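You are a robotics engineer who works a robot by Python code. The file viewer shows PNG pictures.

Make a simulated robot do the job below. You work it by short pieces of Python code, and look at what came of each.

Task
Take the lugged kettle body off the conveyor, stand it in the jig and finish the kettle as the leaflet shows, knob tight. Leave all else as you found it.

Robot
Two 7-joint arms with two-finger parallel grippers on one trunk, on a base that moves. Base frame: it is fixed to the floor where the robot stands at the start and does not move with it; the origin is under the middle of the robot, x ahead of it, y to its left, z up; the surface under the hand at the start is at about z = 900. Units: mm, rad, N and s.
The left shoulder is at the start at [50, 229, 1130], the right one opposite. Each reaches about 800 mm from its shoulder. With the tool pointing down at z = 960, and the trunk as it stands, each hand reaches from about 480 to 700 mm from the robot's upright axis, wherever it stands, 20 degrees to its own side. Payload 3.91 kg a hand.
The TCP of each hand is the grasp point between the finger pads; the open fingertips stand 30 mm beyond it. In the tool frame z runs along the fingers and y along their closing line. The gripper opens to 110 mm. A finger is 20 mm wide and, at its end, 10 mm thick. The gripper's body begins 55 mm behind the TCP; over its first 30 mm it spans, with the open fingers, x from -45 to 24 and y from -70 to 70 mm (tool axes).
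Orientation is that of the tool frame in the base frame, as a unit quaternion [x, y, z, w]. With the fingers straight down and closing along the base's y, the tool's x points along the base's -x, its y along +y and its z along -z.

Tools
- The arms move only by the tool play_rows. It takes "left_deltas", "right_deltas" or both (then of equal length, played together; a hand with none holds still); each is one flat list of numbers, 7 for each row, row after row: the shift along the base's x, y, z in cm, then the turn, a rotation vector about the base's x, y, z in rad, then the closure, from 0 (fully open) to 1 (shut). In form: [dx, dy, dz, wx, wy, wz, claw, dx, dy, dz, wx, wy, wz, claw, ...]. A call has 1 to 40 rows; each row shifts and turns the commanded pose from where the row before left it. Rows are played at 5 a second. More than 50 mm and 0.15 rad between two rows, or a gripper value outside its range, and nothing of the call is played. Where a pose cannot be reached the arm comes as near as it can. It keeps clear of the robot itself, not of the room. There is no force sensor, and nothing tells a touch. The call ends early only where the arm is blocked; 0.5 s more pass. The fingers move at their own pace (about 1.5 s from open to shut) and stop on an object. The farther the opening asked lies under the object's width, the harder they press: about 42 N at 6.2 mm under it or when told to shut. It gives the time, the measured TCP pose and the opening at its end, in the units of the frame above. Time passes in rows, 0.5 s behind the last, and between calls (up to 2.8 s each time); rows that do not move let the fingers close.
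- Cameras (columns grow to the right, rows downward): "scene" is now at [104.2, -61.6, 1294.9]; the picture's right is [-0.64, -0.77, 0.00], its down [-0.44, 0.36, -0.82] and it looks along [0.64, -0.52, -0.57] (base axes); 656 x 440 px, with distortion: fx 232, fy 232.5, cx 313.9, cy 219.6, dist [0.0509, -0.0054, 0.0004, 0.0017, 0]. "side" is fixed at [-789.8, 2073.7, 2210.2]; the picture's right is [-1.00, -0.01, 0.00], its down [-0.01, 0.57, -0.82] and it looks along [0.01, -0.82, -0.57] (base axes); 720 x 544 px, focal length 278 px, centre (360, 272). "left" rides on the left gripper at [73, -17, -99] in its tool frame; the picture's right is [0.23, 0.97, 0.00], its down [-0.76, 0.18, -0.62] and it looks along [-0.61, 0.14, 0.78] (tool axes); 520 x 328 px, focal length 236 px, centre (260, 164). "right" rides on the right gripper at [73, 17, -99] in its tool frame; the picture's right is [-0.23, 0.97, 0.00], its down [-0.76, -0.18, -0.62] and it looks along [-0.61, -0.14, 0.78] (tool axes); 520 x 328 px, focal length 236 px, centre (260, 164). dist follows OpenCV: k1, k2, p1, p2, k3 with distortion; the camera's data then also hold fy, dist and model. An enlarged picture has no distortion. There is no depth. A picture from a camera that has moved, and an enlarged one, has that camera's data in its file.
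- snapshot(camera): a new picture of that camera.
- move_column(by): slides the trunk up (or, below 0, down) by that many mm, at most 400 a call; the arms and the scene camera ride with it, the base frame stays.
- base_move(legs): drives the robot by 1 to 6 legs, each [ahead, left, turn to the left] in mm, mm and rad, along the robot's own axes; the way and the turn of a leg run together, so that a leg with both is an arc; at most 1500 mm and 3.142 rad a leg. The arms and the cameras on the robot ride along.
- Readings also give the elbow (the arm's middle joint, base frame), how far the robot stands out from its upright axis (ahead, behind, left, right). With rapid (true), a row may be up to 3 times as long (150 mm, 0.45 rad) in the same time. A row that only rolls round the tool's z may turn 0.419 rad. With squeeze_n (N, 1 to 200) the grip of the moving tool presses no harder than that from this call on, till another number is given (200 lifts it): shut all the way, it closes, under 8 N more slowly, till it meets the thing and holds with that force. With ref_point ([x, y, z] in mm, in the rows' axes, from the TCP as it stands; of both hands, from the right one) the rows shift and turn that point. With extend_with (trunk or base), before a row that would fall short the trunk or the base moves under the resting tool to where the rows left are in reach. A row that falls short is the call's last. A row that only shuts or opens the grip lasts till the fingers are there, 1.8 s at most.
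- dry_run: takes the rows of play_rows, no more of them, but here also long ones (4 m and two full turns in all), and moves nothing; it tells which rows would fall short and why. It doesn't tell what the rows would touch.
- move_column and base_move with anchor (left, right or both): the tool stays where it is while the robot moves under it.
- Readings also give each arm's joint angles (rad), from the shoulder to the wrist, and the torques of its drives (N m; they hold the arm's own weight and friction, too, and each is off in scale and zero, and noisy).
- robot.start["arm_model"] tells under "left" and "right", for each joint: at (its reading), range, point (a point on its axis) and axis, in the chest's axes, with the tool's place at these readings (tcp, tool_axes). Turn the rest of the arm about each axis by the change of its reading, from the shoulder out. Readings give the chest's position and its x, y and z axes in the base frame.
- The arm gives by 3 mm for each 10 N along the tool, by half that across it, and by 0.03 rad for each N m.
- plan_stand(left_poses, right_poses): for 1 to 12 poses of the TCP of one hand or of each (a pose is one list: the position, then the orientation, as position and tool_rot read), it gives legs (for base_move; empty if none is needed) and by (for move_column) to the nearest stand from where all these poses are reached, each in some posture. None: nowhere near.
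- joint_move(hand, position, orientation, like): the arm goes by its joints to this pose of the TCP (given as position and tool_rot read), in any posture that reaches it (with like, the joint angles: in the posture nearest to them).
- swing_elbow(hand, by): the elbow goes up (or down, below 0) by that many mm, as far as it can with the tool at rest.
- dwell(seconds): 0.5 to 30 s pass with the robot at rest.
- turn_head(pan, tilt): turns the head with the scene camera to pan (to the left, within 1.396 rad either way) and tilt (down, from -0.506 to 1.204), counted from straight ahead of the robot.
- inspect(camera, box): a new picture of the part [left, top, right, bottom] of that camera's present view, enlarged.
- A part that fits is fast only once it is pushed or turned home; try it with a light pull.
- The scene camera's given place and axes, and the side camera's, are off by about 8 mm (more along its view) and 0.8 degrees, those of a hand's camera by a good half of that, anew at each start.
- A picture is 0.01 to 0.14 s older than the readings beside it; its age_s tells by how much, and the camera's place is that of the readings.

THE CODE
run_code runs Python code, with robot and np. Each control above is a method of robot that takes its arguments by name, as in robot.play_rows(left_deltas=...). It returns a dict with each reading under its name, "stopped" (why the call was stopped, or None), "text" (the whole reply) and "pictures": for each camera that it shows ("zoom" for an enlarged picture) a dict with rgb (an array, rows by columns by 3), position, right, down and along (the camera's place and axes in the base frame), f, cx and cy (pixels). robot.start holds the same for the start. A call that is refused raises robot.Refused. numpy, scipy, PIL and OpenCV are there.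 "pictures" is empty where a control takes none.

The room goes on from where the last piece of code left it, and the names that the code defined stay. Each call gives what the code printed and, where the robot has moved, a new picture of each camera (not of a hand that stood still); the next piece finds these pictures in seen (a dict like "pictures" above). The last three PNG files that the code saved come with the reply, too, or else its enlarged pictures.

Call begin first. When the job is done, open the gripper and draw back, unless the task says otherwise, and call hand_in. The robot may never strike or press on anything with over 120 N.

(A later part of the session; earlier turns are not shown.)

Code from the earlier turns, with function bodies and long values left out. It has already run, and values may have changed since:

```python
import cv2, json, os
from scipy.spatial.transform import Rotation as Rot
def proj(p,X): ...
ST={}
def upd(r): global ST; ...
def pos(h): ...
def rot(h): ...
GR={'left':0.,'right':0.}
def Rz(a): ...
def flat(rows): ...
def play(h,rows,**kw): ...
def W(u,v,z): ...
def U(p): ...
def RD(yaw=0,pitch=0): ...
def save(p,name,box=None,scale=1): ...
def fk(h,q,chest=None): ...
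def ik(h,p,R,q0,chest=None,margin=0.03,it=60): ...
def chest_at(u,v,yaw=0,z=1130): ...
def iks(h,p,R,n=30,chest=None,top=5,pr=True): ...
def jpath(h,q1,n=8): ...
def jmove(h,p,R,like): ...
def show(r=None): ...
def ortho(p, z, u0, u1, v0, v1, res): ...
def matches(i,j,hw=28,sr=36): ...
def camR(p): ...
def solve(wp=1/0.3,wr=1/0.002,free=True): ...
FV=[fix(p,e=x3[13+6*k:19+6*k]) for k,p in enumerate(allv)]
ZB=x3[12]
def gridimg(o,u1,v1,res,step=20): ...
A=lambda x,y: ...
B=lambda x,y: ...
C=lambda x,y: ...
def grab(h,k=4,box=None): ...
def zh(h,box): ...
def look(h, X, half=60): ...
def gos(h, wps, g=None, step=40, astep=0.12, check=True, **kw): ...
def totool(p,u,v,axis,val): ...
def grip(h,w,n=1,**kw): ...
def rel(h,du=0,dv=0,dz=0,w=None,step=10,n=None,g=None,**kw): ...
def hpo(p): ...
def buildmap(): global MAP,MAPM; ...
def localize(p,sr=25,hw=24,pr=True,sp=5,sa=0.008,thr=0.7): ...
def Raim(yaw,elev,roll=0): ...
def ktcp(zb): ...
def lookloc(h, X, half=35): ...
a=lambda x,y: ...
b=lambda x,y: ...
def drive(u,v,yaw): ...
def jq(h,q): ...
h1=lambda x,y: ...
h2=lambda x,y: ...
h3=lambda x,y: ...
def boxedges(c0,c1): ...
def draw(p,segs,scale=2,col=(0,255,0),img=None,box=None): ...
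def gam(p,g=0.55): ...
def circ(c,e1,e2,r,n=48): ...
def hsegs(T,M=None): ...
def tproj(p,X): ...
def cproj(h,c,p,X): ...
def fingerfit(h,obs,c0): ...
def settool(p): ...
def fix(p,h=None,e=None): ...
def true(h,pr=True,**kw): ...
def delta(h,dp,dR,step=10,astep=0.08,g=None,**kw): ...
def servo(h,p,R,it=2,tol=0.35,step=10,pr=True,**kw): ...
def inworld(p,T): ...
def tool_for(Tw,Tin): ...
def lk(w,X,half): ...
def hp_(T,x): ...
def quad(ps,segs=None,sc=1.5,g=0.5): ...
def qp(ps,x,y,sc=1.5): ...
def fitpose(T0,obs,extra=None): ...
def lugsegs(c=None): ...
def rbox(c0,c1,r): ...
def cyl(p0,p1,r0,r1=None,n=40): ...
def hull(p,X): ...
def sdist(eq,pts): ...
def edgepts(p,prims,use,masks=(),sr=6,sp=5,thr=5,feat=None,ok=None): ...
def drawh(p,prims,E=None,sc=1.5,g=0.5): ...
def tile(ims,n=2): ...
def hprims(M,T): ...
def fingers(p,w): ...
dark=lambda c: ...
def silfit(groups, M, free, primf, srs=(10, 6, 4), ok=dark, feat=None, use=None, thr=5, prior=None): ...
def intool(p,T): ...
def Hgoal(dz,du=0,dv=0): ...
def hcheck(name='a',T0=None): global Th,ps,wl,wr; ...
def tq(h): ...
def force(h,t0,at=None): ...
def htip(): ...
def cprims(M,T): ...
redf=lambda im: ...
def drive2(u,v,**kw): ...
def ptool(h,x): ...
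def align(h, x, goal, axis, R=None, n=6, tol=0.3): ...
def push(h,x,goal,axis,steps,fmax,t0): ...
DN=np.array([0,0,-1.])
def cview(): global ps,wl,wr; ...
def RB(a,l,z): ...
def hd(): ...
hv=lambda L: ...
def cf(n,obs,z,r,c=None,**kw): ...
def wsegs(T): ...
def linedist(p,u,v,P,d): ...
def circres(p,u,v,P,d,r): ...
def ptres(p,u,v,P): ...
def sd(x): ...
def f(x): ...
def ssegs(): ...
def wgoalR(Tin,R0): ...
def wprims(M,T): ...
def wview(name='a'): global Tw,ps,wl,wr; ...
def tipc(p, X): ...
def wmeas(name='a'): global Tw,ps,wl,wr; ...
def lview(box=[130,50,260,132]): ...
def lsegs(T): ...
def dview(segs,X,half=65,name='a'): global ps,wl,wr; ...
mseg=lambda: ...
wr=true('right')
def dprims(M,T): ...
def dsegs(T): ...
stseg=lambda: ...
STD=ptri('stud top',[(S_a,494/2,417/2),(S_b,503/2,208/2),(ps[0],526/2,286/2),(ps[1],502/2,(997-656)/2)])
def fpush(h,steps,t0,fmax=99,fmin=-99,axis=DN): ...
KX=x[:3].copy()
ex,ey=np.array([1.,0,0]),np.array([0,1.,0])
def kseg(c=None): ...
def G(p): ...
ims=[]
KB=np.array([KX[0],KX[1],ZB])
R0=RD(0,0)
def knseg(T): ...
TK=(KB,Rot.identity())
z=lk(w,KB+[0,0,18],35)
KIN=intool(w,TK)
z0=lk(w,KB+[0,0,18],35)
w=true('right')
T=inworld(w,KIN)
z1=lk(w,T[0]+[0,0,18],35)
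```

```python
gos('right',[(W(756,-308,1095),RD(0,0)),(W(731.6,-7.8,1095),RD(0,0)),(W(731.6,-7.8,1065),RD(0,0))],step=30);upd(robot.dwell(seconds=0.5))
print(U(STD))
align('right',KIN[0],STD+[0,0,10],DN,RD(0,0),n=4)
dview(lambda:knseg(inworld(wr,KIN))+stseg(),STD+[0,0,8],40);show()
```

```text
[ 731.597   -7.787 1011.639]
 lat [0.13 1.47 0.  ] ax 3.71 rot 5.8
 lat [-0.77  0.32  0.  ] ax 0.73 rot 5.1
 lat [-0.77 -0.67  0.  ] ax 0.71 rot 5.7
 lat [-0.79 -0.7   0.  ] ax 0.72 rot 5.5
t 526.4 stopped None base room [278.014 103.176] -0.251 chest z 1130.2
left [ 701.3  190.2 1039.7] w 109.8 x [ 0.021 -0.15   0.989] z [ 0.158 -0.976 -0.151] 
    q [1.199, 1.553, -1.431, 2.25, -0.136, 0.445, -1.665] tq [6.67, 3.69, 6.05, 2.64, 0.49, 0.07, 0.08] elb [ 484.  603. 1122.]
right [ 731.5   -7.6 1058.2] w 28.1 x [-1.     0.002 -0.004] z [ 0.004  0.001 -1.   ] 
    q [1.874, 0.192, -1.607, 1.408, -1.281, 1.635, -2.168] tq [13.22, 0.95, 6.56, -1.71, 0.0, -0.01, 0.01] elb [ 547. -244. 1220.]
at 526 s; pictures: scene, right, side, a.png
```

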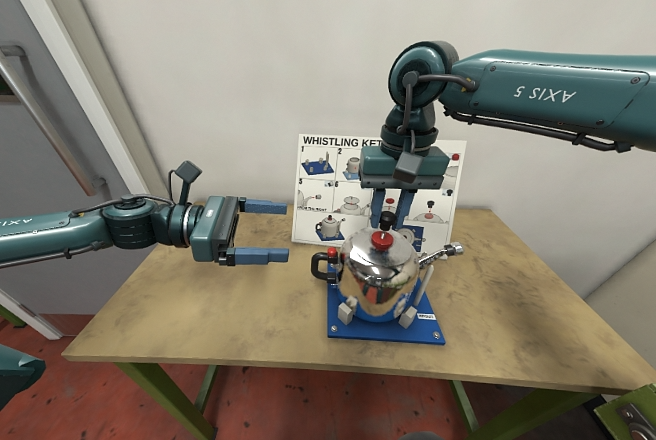

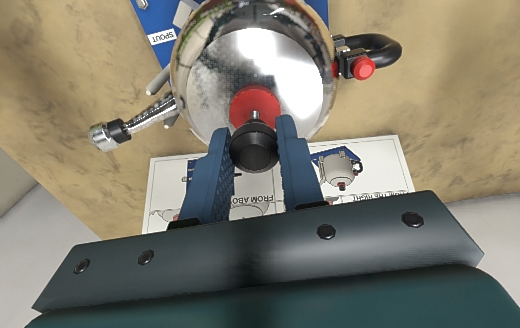

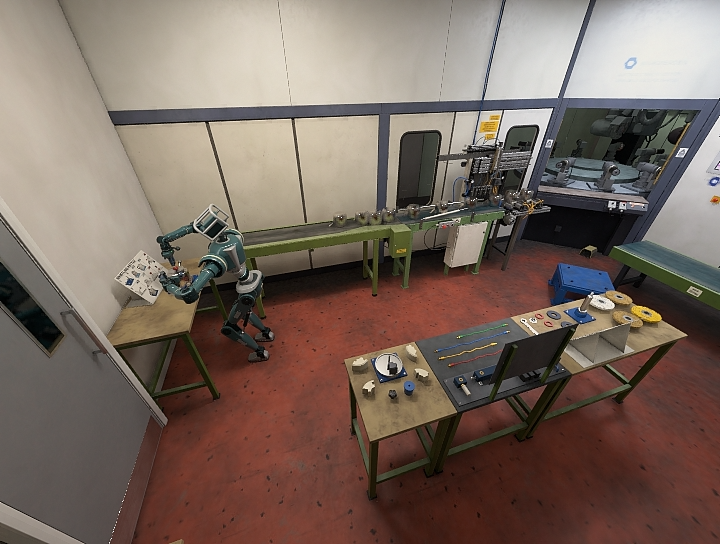

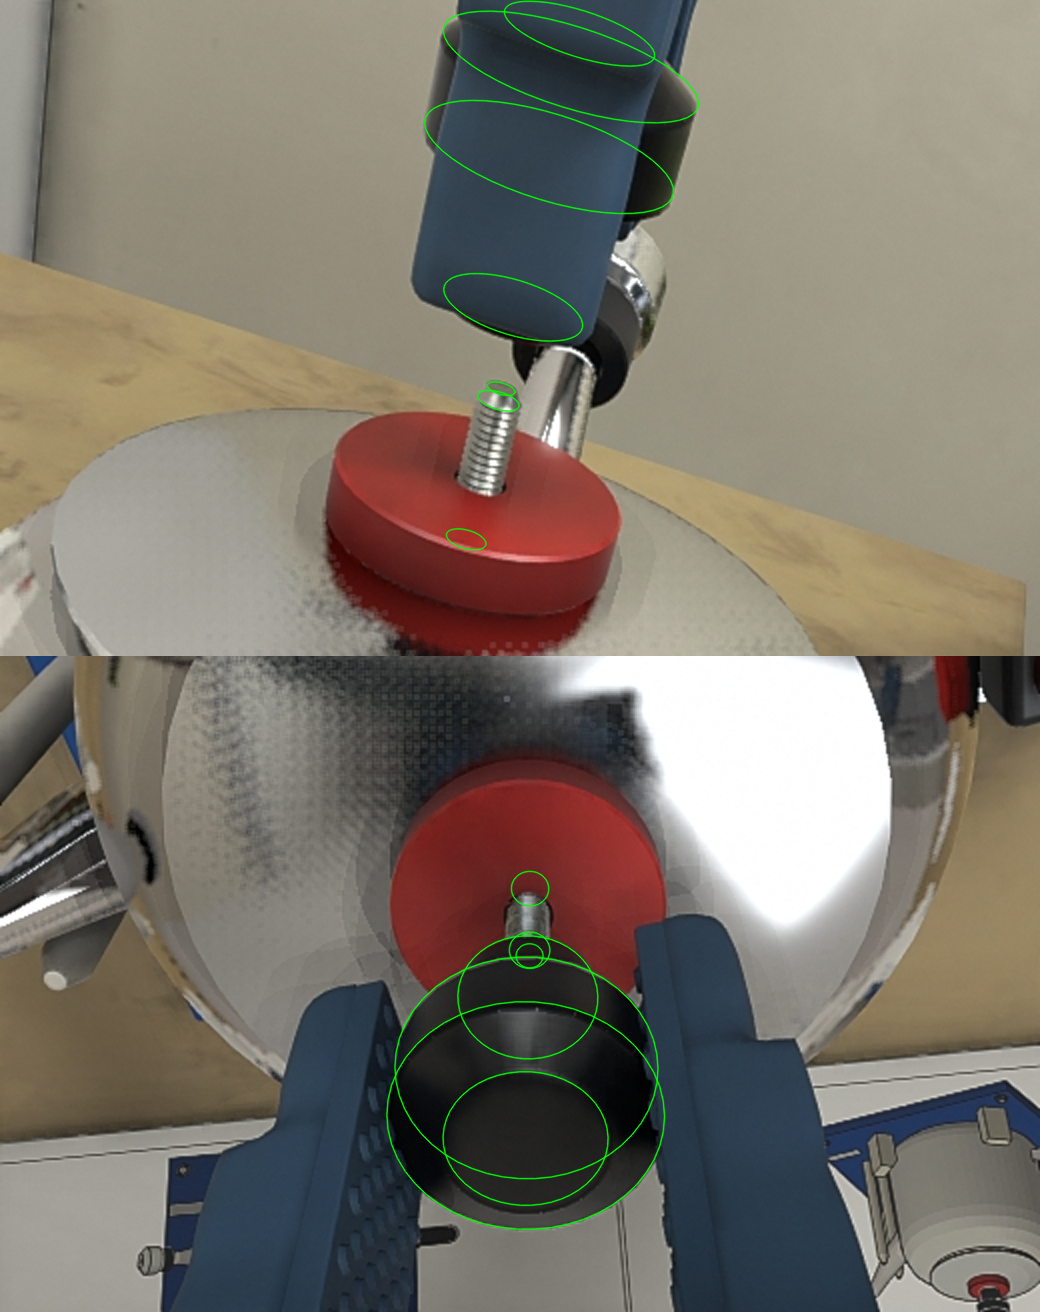

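```python
align('right',KIN[0],STD+[0,0,2.5],DN,RD(0,0),n=7)
L=[]
for i in range(3): upd(robot.dwell(seconds=0.5));L.append(tq('right'))
t0_=np.mean(L,0);print(np.round(L,2))
push('right',KIN[0],STD,DN,[1.5]*6,4,t0_)
dview(lambda:knseg(inworld(wr,KIN))+stseg(),STD+[0,0,4],40);show()
```

```text
lat [-0.83  0.35  0.  ] ax 7.1 rot 5.6
 lat [-0.99 -0.59  0.  ] ax -0.12 rot 5.8
 lat [-0.05 -0.5   0.  ] ax -0.17 rot 6.0
 lat [-0.04 -0.55  0.  ] ax -0.21 rot 5.8
 lat [-0.06  0.44  0.  ] ax 0.79 rot 5.9
 lat [0.5  0.38 0.  ] ax -0.79 rot 5.8
 lat [ 0.54 -0.21  0.  ] ax 0.64 rot 5.9
[[13.22  0.68  6.57 -1.68 -0.01 -0.02  0.01]
 [13.19  0.64  6.58 -1.73  0.   -0.01  0.01]
 [13.17  0.78  6.63 -1.69  0.   -0.01  0.01]]
 step 1.5 depth -1.06 lat [-1.63  0.31  0.  ] F [-0.2 -0.1  0.5] Fa 0.5 w 28.1
 step 1.5 depth 0.74 lat [-1.16 -0.03  0.  ] F [ 1.3 -0.5  1.9] Fa 1.9 w 28.1
 step 1.5 depth 1.82 lat [-0.82 -0.31  0.  ] F [ 1.2 -0.3  1.1] Fa 1.1 w 28.1
 step 1.5 depth 3.59 lat [-0.79 -0.32  0.  ] F [ 0.3 -0.3  0.8] Fa 0.8 w 28.1
 step 1.5 depth 5.91 lat [-0.57 -0.26  0.  ] F [ 0.5 -0.2  0.2] Fa 0.2 w 28.1
 step 1.5 depth 7.38 lat [-0.56  0.23  0.  ] F [ 0.7 -0.8 -0.7] Fa -0.7 w 28.1
t 538.8 stopped None base room [278.014 103.176] -0.251 chest z 1130.1
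left [ 701.5  190.1 1039.6] w 109.8 x [ 0.021 -0.15   0.989] z [ 0.158 -0.976 -0.151] 
    q [1.199, 1.553, -1.431, 2.25, -0.136, 0.445, -1.665] tq [6.84, 3.41, 6.14, 2.73, 0.55, 0.1, 0.05] elb [ 484.  603. 1122.]
right [ 731.5   -7.  1042.6] w 28.1 x [-1.    -0.    -0.002] z [ 0.002 -0.    -1.   ] 
    q [1.848, 0.197, -1.623, 1.433, -1.302, 1.611, -2.155] tq [13.49, -0.03, 6.95, -1.52, 0.22, -0.08, 0.03] elb [ 551. -248. 1212.]
at 539 s; pictures: scene, right, side, a.png
```

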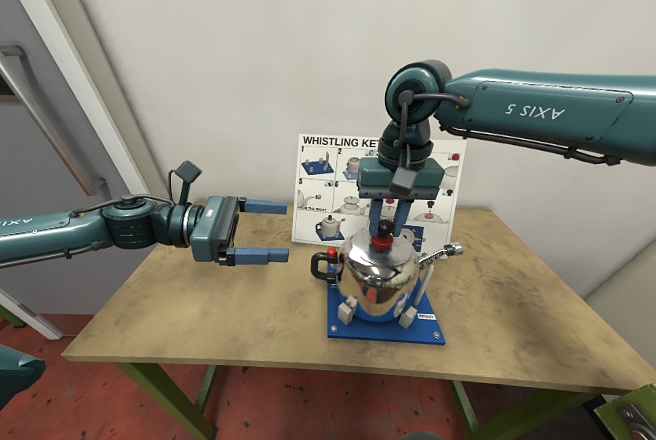

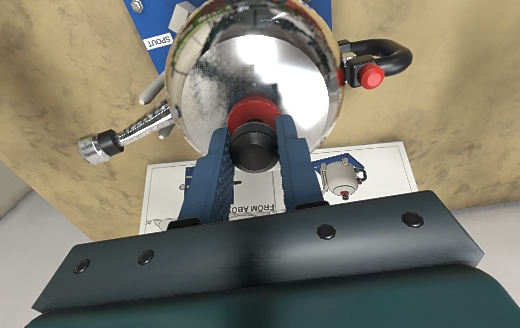

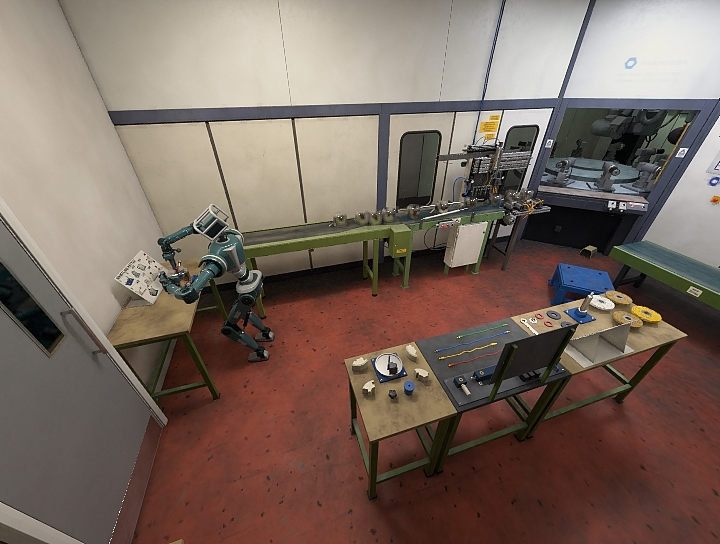

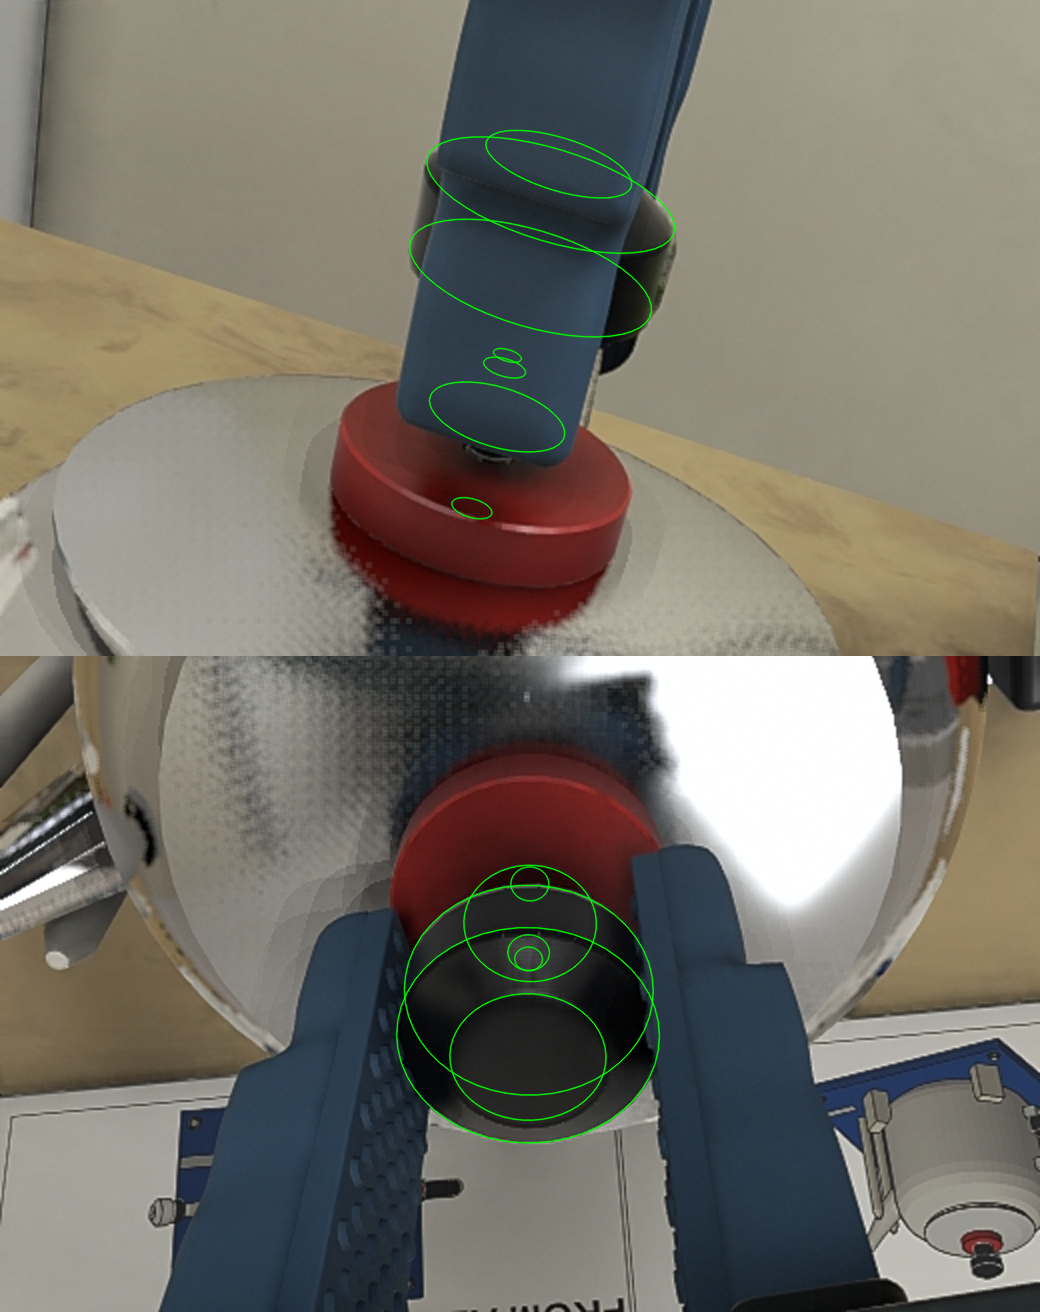

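```python
push('right',KIN[0],STD,DN,[1.0]*6,4,t0_)
dview(lambda:knseg(inworld(wr,KIN))+stseg(),STD+[0,0,0],40);show()
```

```text
step 1.0 depth 7.21 lat [-1.14  0.07  0.  ] F [ 1.3 -0.5  0.3] Fa 0.3 w 28.1
 step 1.0 depth 7.38 lat [-0.79 -0.04  0.  ] F [ 1.3 -0.3  4.4] Fa 4.4 w 28.1
t 539.6 stopped None base room [278.014 103.176] -0.251 chest z 1130.2
left [ 701.3  190.3 1039.8] w 109.8 x [ 0.02  -0.15   0.988] z [ 0.157 -0.976 -0.152] 
    q [1.199, 1.553, -1.431, 2.25, -0.136, 0.445, -1.667] tq [6.35, 3.48, 6.11, 2.76, 0.56, 0.08, 0.02] elb [ 484.  603. 1122.]
right [ 730.6   -8.  1041. ] w 28.1 x [-1.    -0.    -0.002] z [ 0.002 -0.    -1.   ] 
    q [1.847, 0.199, -1.621, 1.435, -1.304, 1.609, -2.155] tq [10.88, -0.35, 5.37, -1.1, 0.29, 0.12, -0.02] elb [ 550. -247. 1213.]
at 540 s; pictures: scene, side, a.png
```

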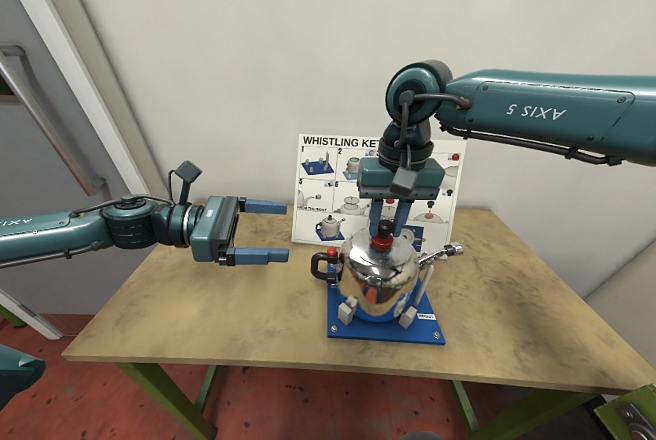

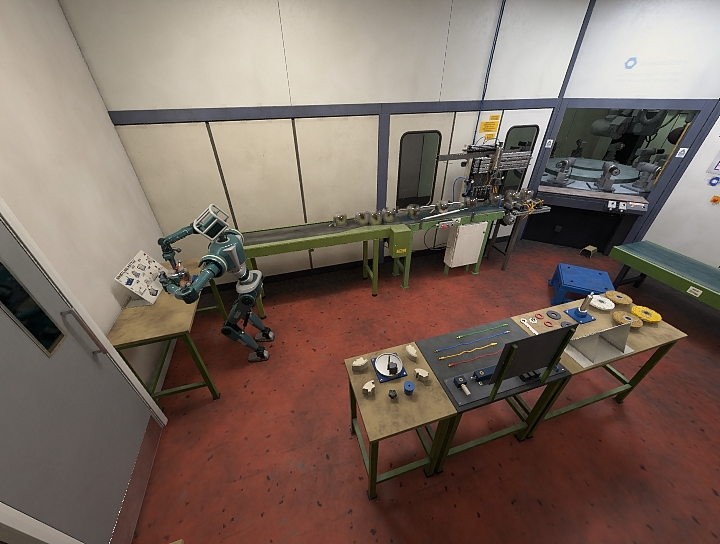

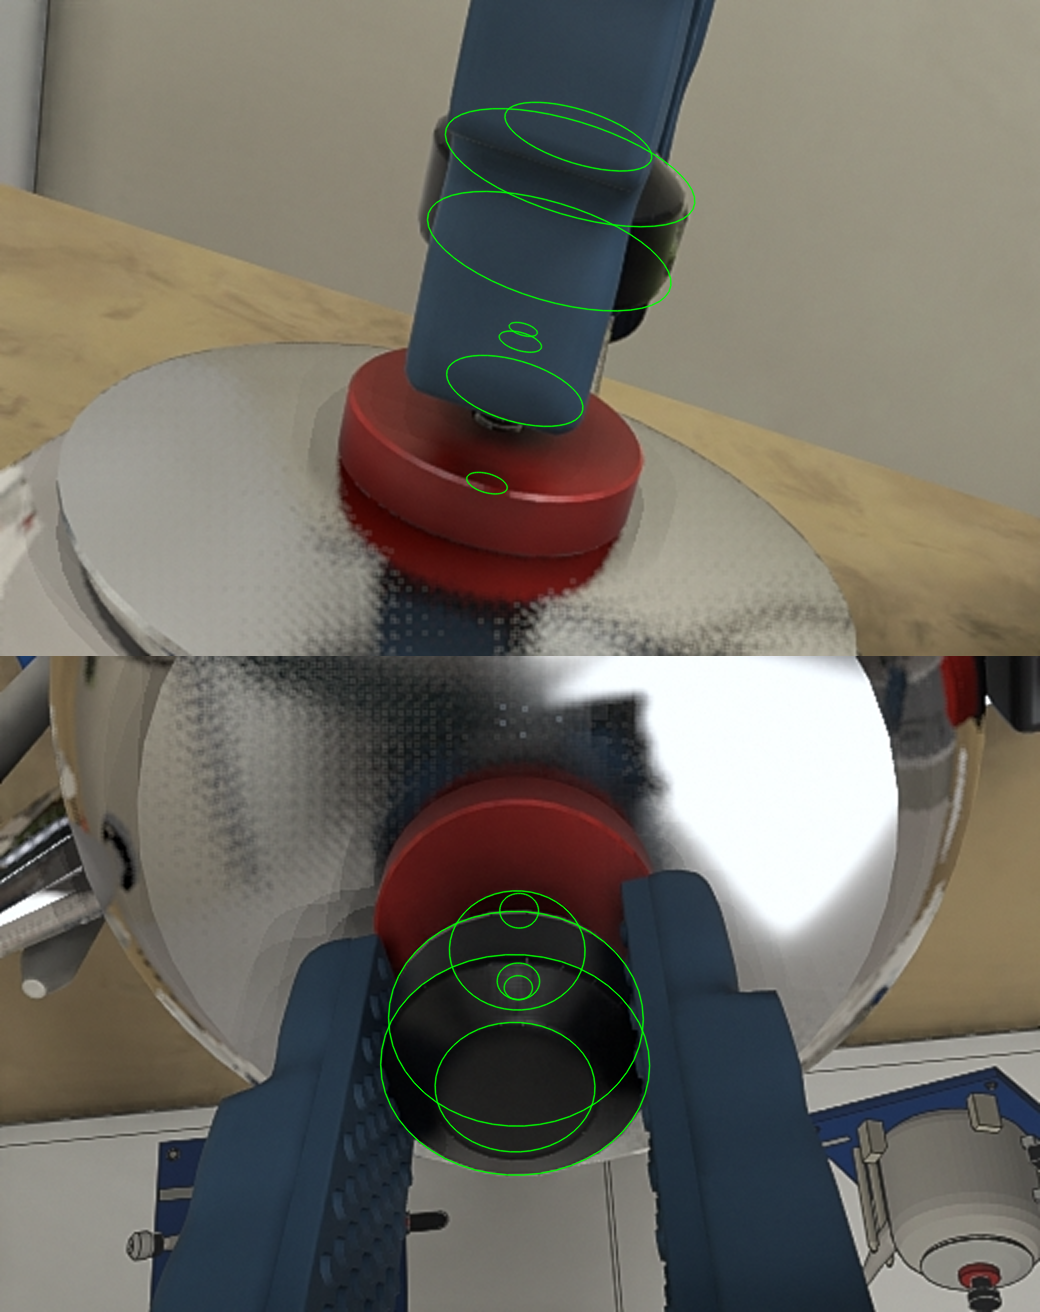

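```python
r=robot.dry_run(right_deltas=flat([[0,0,0,0,0,-0.3,1]]*16));print(r['text'][:300])
TURN=0.0
def screw(n,a=0.3,rows=2,ftarget=4.0,tmax=0.25,dzmax=0.6):
    global TURN
    F=force('right',t0_)
    for i in range(n):
        if ST['right_joint angles'][6]+a>2.8: print('wrist end');break
        dz=-float(np.clip((ftarget-F[2])/3*0.5,-dzmax,dzmax))
        play('right',[[0,0,dz/10/rows,0,0,-a/rows,1]]*rows);TURN+=a
        F=force('right',t0_);t7=tq('right')[6]-t0_[6]
        print('turn %.2f q7 %.2f dz %.2f'%(TURN,ST['right_joint angles'][6],dz),U(pos('right')).round(1),'F',F.round(1),'t7 %.2f'%t7,'w',ST['right_width'],ST['stopped'])
        if abs(t7)>tmax or np.abs(F).max()>12 or ST['stopped']: break
screw(5)
dview(lambda:knseg(inworld(wr,KIN))+stseg(),STD+[0,0,0],40);show()
```

```text
every row is in reach
turn 0.30 q7 -1.85 dz 0.07 [ 730.1   -7.6 1041. ] F [ 1.  -0.7  2.1] t7 -0.04 w 28.1 None
turn 0.60 q7 -1.57 dz -0.31 [ 730.4   -8.3 1040.8] F [ 2.2 -0.9  5.9] t7 0.05 w 28.1 None
turn 0.90 q7 -1.28 dz 0.32 [ 731.8   -8.5 1039.8] F [ 0.5 -0.7  3.5] t7 0.05 w 28.1 None
turn 1.20 q7 -0.99 dz -0.09 [ 731.6   -8.3 1039.7] F [0.3 0.3 2.9] t7 0.06 w 28.1 None
turn 1.50 q7 -0.68 dz -0.18 [ 731.4   -7.6 1039.8] F [ 0.4 -1.7  5.1] t7 0.04 w 28.1 None
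t 543.6 stopped None base room [278.014 103.176] -0.251 chest z 1129.9
left [ 701.2  190.1 1039.9] w 109.8 x [ 0.02  -0.15   0.988] z [ 0.16  -0.975 -0.152] 
    q [1.199, 1.553, -1.431, 2.25, -0.138, 0.445, -1.663] tq [6.53, 3.27, 6.13, 2.62, 0.52, 0.07, 0.05] elb [ 483.  604. 1125.]
right [ 731.4   -7.6 1039.8] w 28.1 x [-0.069  0.998  0.003] z [-0.002  0.003 -1.   ] 
    q [1.929, 0.192, -1.735, 1.436, -1.208, 1.529, -0.682] tq [11.48, -0.06, 5.11, -1.18, 0.33, -0.25, 0.05] elb [ 544. -247. 1235.]
at 544 s; pictures: scene, right, side, a.png
```

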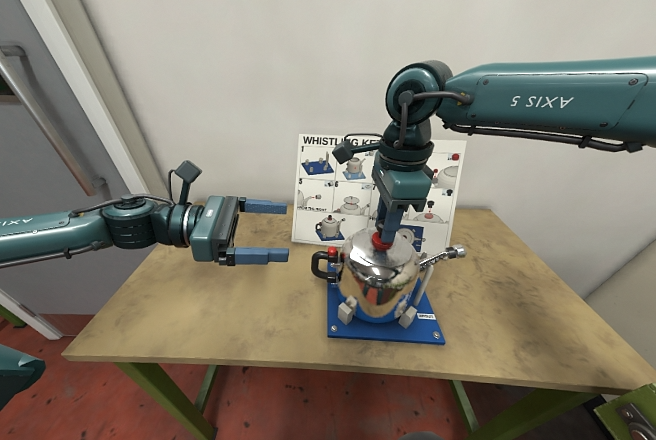

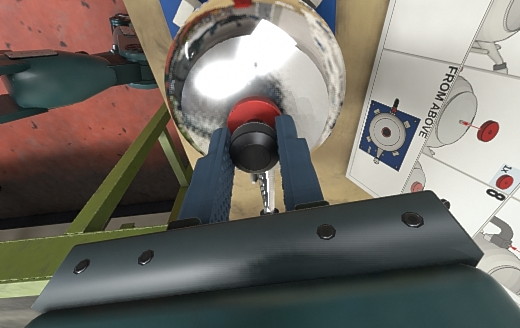

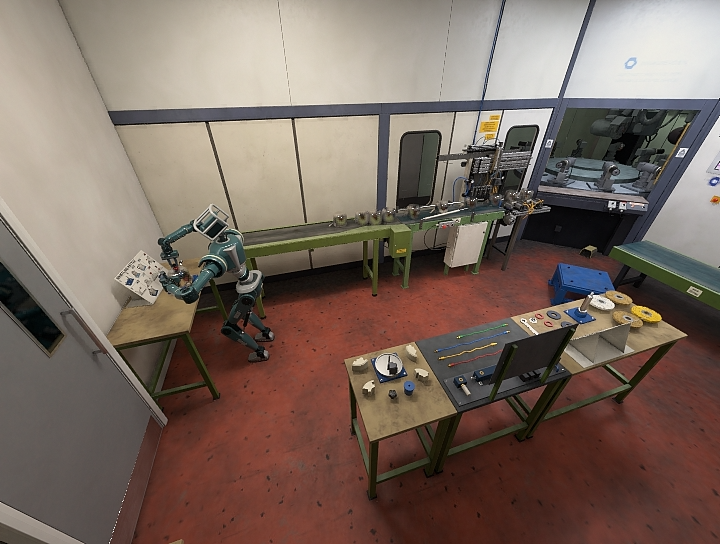

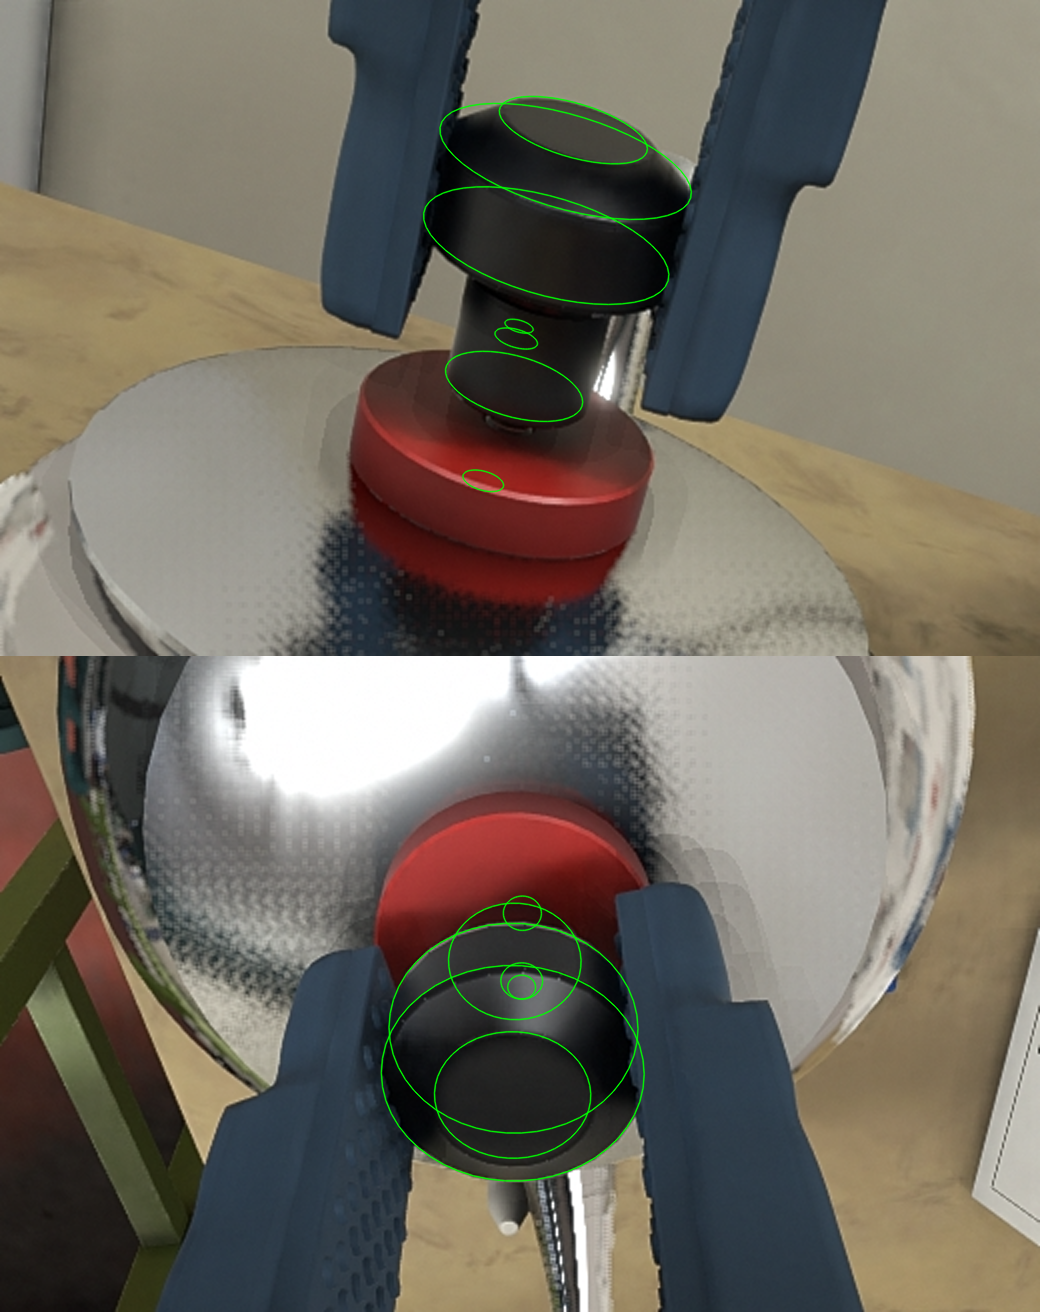

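```python
screw(11)
dview(lambda:knseg(inworld(wr,KIN))+stseg(),STD+[0,0,0],40);show()
```

```text
turn 1.80 q7 -0.39 dz 0.19 [ 731.4   -7.1 1039.9] F [ 0.1 -2.1  3.5] t7 0.06 w 28.1 None
turn 2.10 q7 -0.10 dz -0.08 [ 731.6   -7.4 1039.7] F [-0.1 -1.3  3.3] t7 0.06 w 28.1 None
turn 2.40 q7 0.19 dz -0.12 [ 731.9   -7.3 1039.7] F [-0.2 -1.1  3.6] t7 0.05 w 28.1 None
turn 2.70 q7 0.48 dz -0.07 [ 731.7   -7.6 1039.6] F [ 0.2 -0.4  2.2] t7 0.05 w 28.1 None
turn 3.00 q7 0.76 dz -0.30 [ 730.8   -8.3 1041.1] F [-0.3 -1.5  3.4] t7 0.05 w 28.1 None
turn 3.30 q7 1.05 dz -0.10 [ 730.5   -8.3 1041. ] F [-0.2 -1.7  4.4] t7 0.05 w 28.1 None
turn 3.60 q7 1.33 dz 0.07 [ 730.2   -6.1 1039.6] F [ 1.5 -0.3  2.2] t7 0.05 w 28.1 None
turn 3.90 q7 1.61 dz -0.29 [ 730.3   -6.1 1039.5] F [-0.8 -0.1  3.3] t7 0.06 w 28.1 None
turn 4.20 q7 1.89 dz -0.11 [ 730.2   -6.  1039.4] F [-0.3 -0.8  2.1] t7 0.06 w 28.1 None
turn 4.50 q7 2.17 dz -0.32 [ 730.1   -6.1 1039.4] F [-1.1 -1.2  4.4] t7 0.06 w 28.1 None
turn 4.80 q7 2.44 dz 0.07 [ 729.9   -6.2 1039.3] F [-1.5  0.2  4.8] t7 0.04 w 28.1 None
t 551.5 stopped None base room [278.014 103.176] -0.251 chest z 1132.7
left [ 701.   190.3 1039.8] w 109.8 x [ 0.019 -0.149  0.989] z [ 0.16  -0.976 -0.15 ] 
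    q [1.196, 1.552, -1.435, 2.248, -0.129, 0.443, -1.679] tq [6.47, 3.77, 6.11, 2.86, 0.54, 0.12, 0.05] elb [ 487.  604. 1126.]
right [ 729.9   -6.2 1039.3] w 28.1 x [-0.087 -0.996 -0.001] z [ 0.002  0.001 -1.   ] 
    q [2.229, 0.07, -2.164, 1.44, -0.801, 1.239, 2.438] tq [10.46, 1.59, 3.74, -2.54, 0.19, -0.19, 0.05] elb [ 514. -197. 1313.]
at 551 s; pictures: scene, right, side, a.png
```

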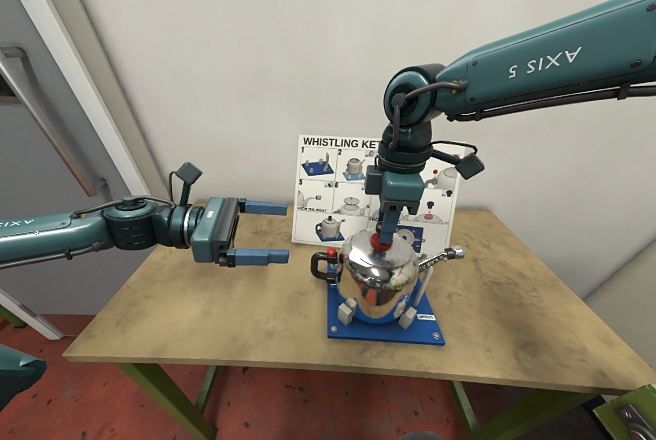

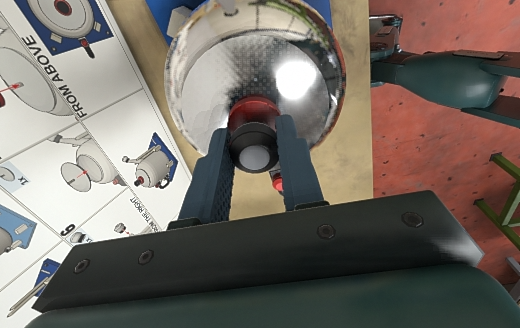

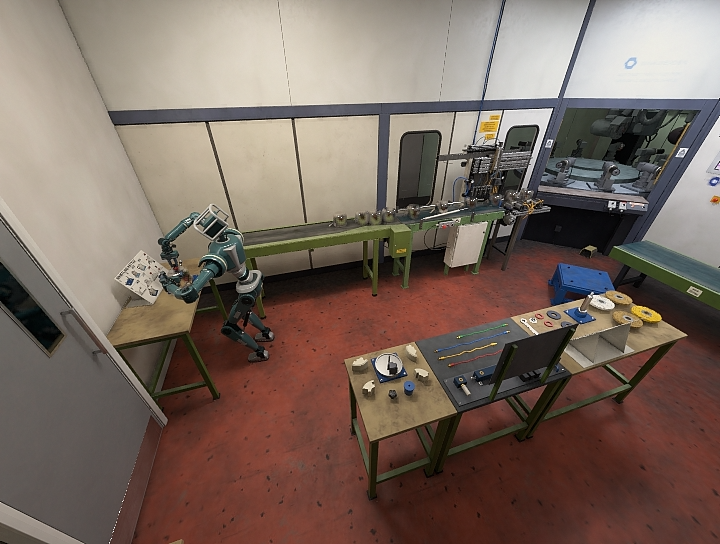

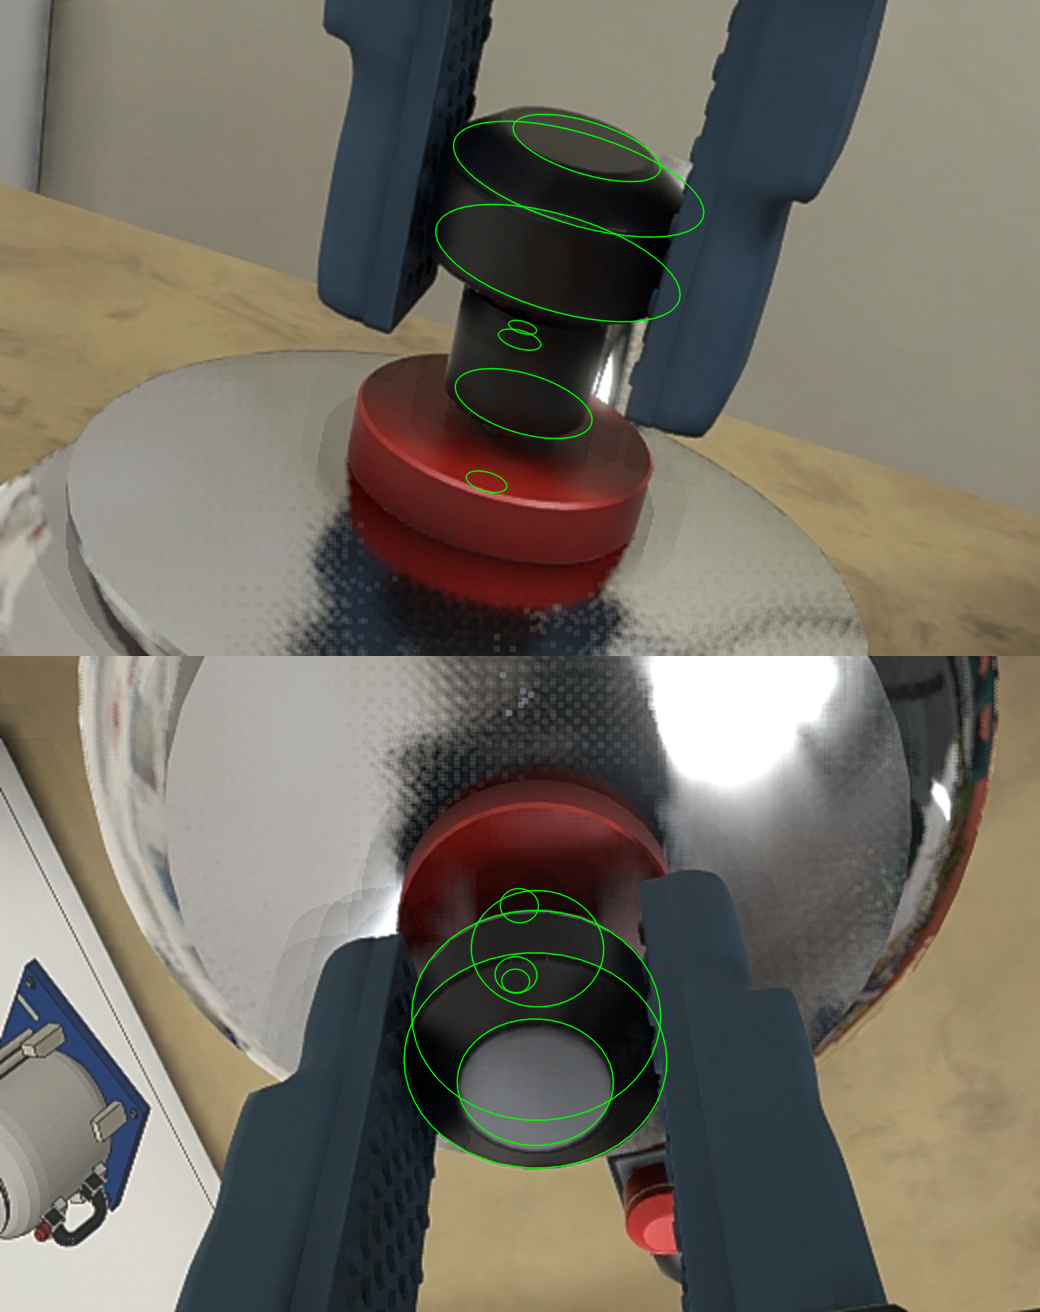

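```python
def yawr():
    x=U(rot('right').apply([1,0,0]));return np.arctan2(-x[1],-x[0])
def unwind(a,n=None):
    n=int(np.ceil(abs(a)/0.3));play('right',[[0,0,0,0,0,a/n,GR['right']]]*n)
grip('right',46);print(ST['right_width'])
unwind(4.8-1.57);show()
wl=true('left',pr=False);K1=lk(wl,STD+[0,0,0],30);save(gam(K1),'a',scale=2)
unwind(1.57);show()
w=true('right');print(U(w['tcp']))
```

```text
46.0
t 554.8 stopped None base room [278.014 103.176] -0.251 chest z 1130.4
left [ 701.3  190.2 1039.8] w 109.8 x [ 0.02  -0.148  0.989] z [ 0.159 -0.976 -0.15 ] 
    q [1.197, 1.553, -1.433, 2.25, -0.133, 0.443, -1.672] tq [6.47, 3.62, 5.89, 2.57, 0.53, 0.08, 0.07] elb [ 487.  604. 1126.]
right [ 729.5   -7.6 1036.6] w 46.0 x [-0.006  1.    -0.003] z [-0.    -0.003 -1.   ] 
    q [1.922, 0.19, -1.735, 1.44, -1.218, 1.527, -0.614] tq [12.6, 1.57, 6.43, -1.99, -0.01, 0.02, 0.01] elb [ 544. -244. 1232.]
t 556.3 stopped None base room [278.014 103.176] -0.251 chest z 1132.5
left [ 701.3  190.2 1039.7] w 109.8 x [ 0.021 -0.15   0.989] z [ 0.158 -0.976 -0.151] 
    q [1.196, 1.552, -1.435, 2.248, -0.131, 0.443, -1.677] tq [6.18, 3.23, 5.91, 2.69, 0.51, 0.05, 0.07] elb [ 487.  604. 1126.]
right [ 729.3   -7.1 1036.4] w 46.0 x [-1.    -0.006 -0.006] z [ 0.006 -0.003 -1.   ] 
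    q [1.84, 0.199, -1.625, 1.443, -1.314, 1.604, -2.157] tq [13.6, 0.19, 6.73, -1.43, -0.04, 0.06, 0.05] elb [ 551. -247. 1212.]
loc n 271 shift [ 0.06 -0.49  0.9 ] rot mrad [-1.6 -2.4 -1. ] res 0.074
[ 730.175   -7.05  1037.776]
at 556 s; pictures: scene, right, side, a.png
```

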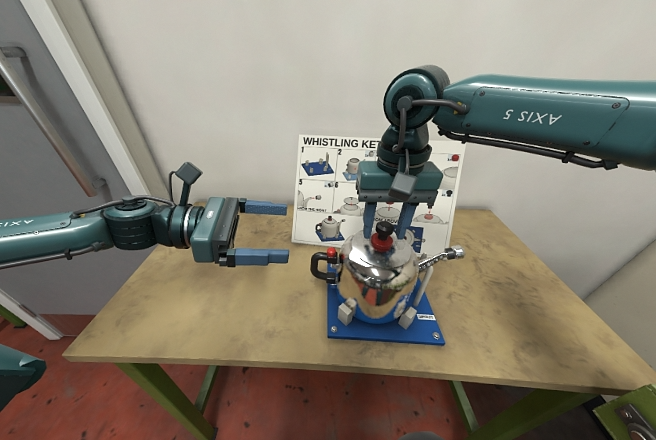

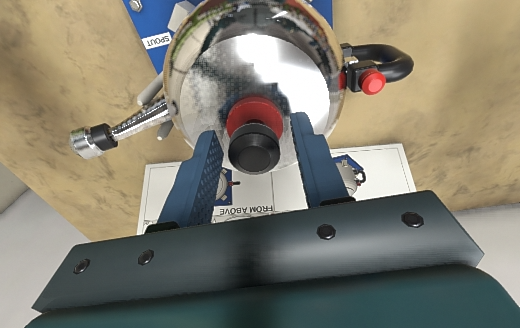

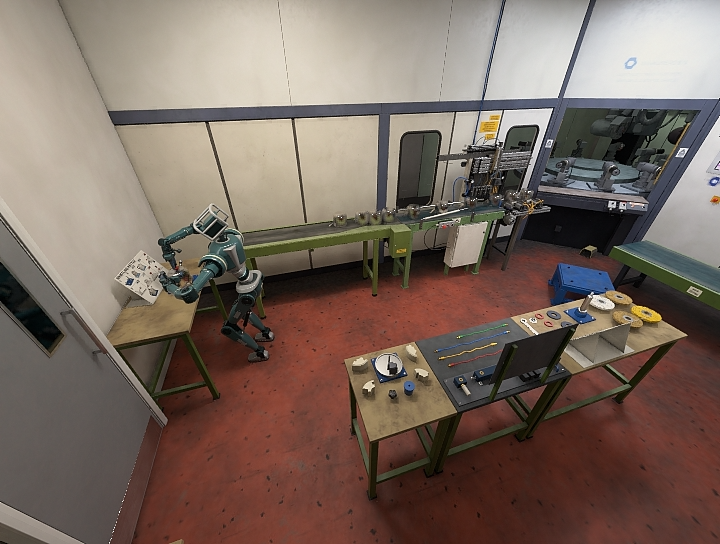

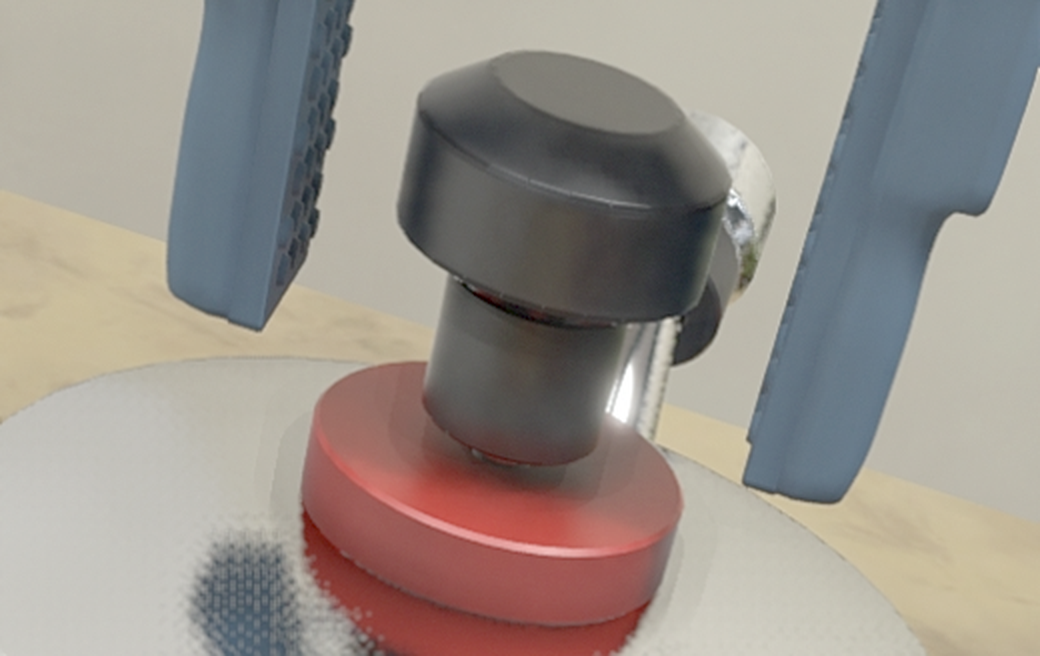

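```python
K2=lk(w,STD+[0,0,8],30);save(gam(K2),'a',scale=2)
def fit1(name,pic,pts,z,r,c=STD):
    return cf(name,[(pic,pts)],z,r,c=c,fixr=r)
fit1('disc top',K1,[(315,408),(400,505),(540,552),(680,497),(420,363)],999.5,19)
fit1('head upper',K1,[(417,103),(530,183),(610,205),(730,185)],1030,14.9)
fit1('neck bottom',K1,[(424,398),(470,445),(540,465),(597,450)],1003,8.7)
T=(W(731,-7.5,1003.3),Rot.identity())
save(tile([draw(gam(p),knseg(T)+[circ(W(731,-7.5,999.5),ex,ey,19)],2) for p in (K1,K2)],1),'a')
```

```text
disc top [ 704.47   270.725 1131.49 ] 19.0 0.2
head upper [ 729.124   -6.978 1029.503] 14.9 0.0
neck bottom [ 728.184   -0.708 1005.472] 8.7 0.1
at 556 s; pictures: a.png
```

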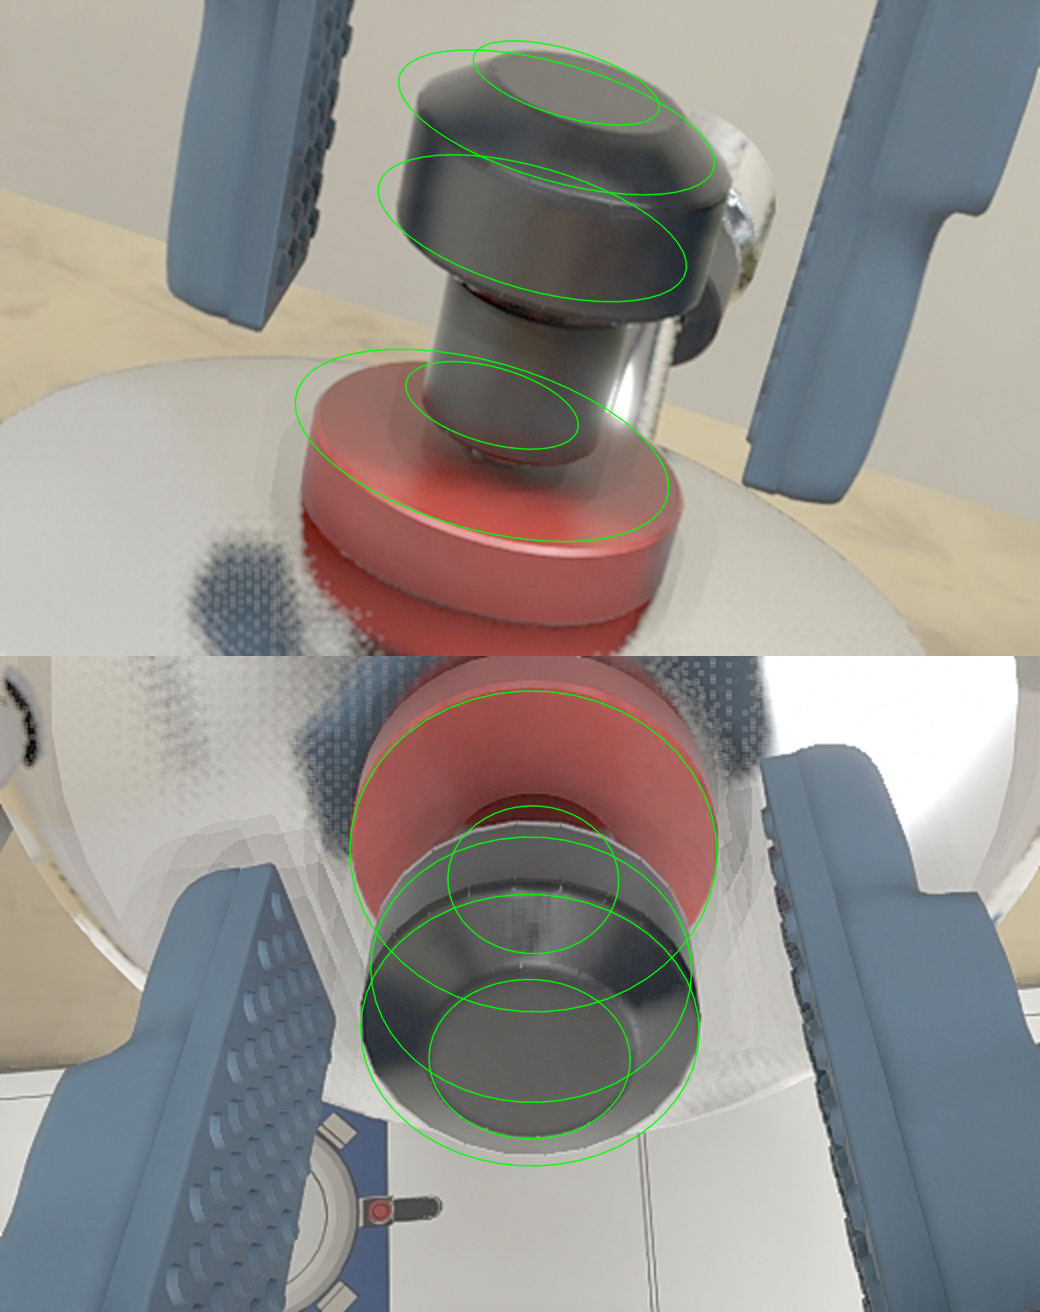

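```python
def rest(n=3):
    L=[]
    for i in range(n): upd(robot.dwell(seconds=0.5));L.append(tq('right'))
    return np.mean(L,0)
rel('right',dz=0.5,du=-0.3);t0_=rest()
grip('right',0,squeeze_n=10);grip('right',0,squeeze_n=200);print(ST['right_width'],force('right',t0_).round(1))
screw(16,ftarget=2.5,tmax=0.18,dzmax=0.4)
wl=true('left',pr=False);K3=lk(wl,STD+[0,0,0],30);save(gam(K3),'a',scale=2);show()
```

```text
28.4 [-0.   0.2 -0.1]
turn 5.10 q7 -1.86 dz -0.40 [ 730.5   -6.  1038.2] F [-0.1 -0.5 -0.1] t7 0.04 w 28.4 None
turn 5.40 q7 -1.56 dz -0.40 [ 730.5   -6.  1038.2] F [-0.2 -0.   0.3] t7 0.05 w 28.4 None
turn 5.70 q7 -1.26 dz -0.37 [ 730.5   -6.1 1038.1] F [ 0.1 -0.6  2.9] t7 0.05 w 28.4 None
turn 6.00 q7 -0.98 dz 0.07 [ 730.5   -6.1 1038.1] F [-0.1 -0.   3.4] t7 0.05 w 28.4 None
turn 6.30 q7 -0.68 dz 0.15 [ 730.1   -6.1 1037.9] F [-1.3 -0.6  2.7] t7 0.05 w 28.4 None
turn 6.60 q7 -0.39 dz 0.04 [ 730.7   -6.3 1038. ] F [-1.5 -0.1  1.5] t7 0.04 w 28.4 None
turn 6.90 q7 -0.10 dz -0.17 [ 730.2   -7.  1037.8] F [ 0.2  0.5 -0.6] t7 -0.03 w 28.4 None
turn 7.20 q7 0.18 dz -0.40 [ 730.3   -7.6 1037.4] F [-0.6 -0.4  1.7] t7 0.05 w 28.4 None
turn 7.50 q7 0.48 dz -0.13 [ 730.7   -7.6 1037.2] F [-2.1  0.9  2.7] t7 0.06 w 28.4 None
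turn 7.80 q7 0.76 dz 0.03 [ 730.3   -7.8 1037.1] F [-0.7  1.7  1.6] t7 -0.03 w 28.4 None
turn 8.10 q7 1.05 dz -0.15 [ 730.4   -7.7 1037.1] F [-1.3  0.7  3. ] t7 0.06 w 28.4 None
turn 8.40 q7 1.33 dz 0.09 [ 730.6   -7.4 1037.1] F [-2.5  0.5  3.4] t7 0.08 w 28.4 None
turn 8.70 q7 1.62 dz 0.16 [ 730.7   -7.1 1037.1] F [-1.1  0.7  0.3] t7 0.05 w 28.4 None
turn 9.00 q7 1.90 dz -0.37 [ 730.9   -6.6 1037.1] F [-0.7  1.2  2.6] t7 0.04 w 28.4 None
turn 9.30 q7 2.17 dz 0.01 [ 730.3   -7.1 1037. ] F [-0.4  2.1  1. ] t7 0.01 w 28.4 None
turn 9.60 q7 2.44 dz -0.25 [ 730.2   -7.  1036.9] F [-0.6  2.1  1.1] t7 0.04 w 28.4 None
t 572.2 stopped None base room [278.014 103.176] -0.251 chest z 1130.5
left [ 701.2  190.3 1039.8] w 109.8 x [ 0.02  -0.15   0.988] z [ 0.157 -0.976 -0.152] 
    q [1.197, 1.553, -1.433, 2.25, -0.134, 0.445, -1.67] tq [6.47, 3.56, 5.96, 2.84, 0.49, 0.09, 0.07] elb [ 486.  605. 1126.]
right [ 730.2   -7.  1036.9] w 28.4 x [-0.084 -0.996 -0.003] z [ 0.008  0.003 -1.   ] 
    q [2.231, 0.072, -2.164, 1.45, -0.806, 1.229, 2.442] tq [10.95, 1.62, 3.86, -3.45, 0.13, 0.23, 0.05] elb [ 515. -202. 1311.]
at 572 s; pictures: scene, right, side, a.png
```

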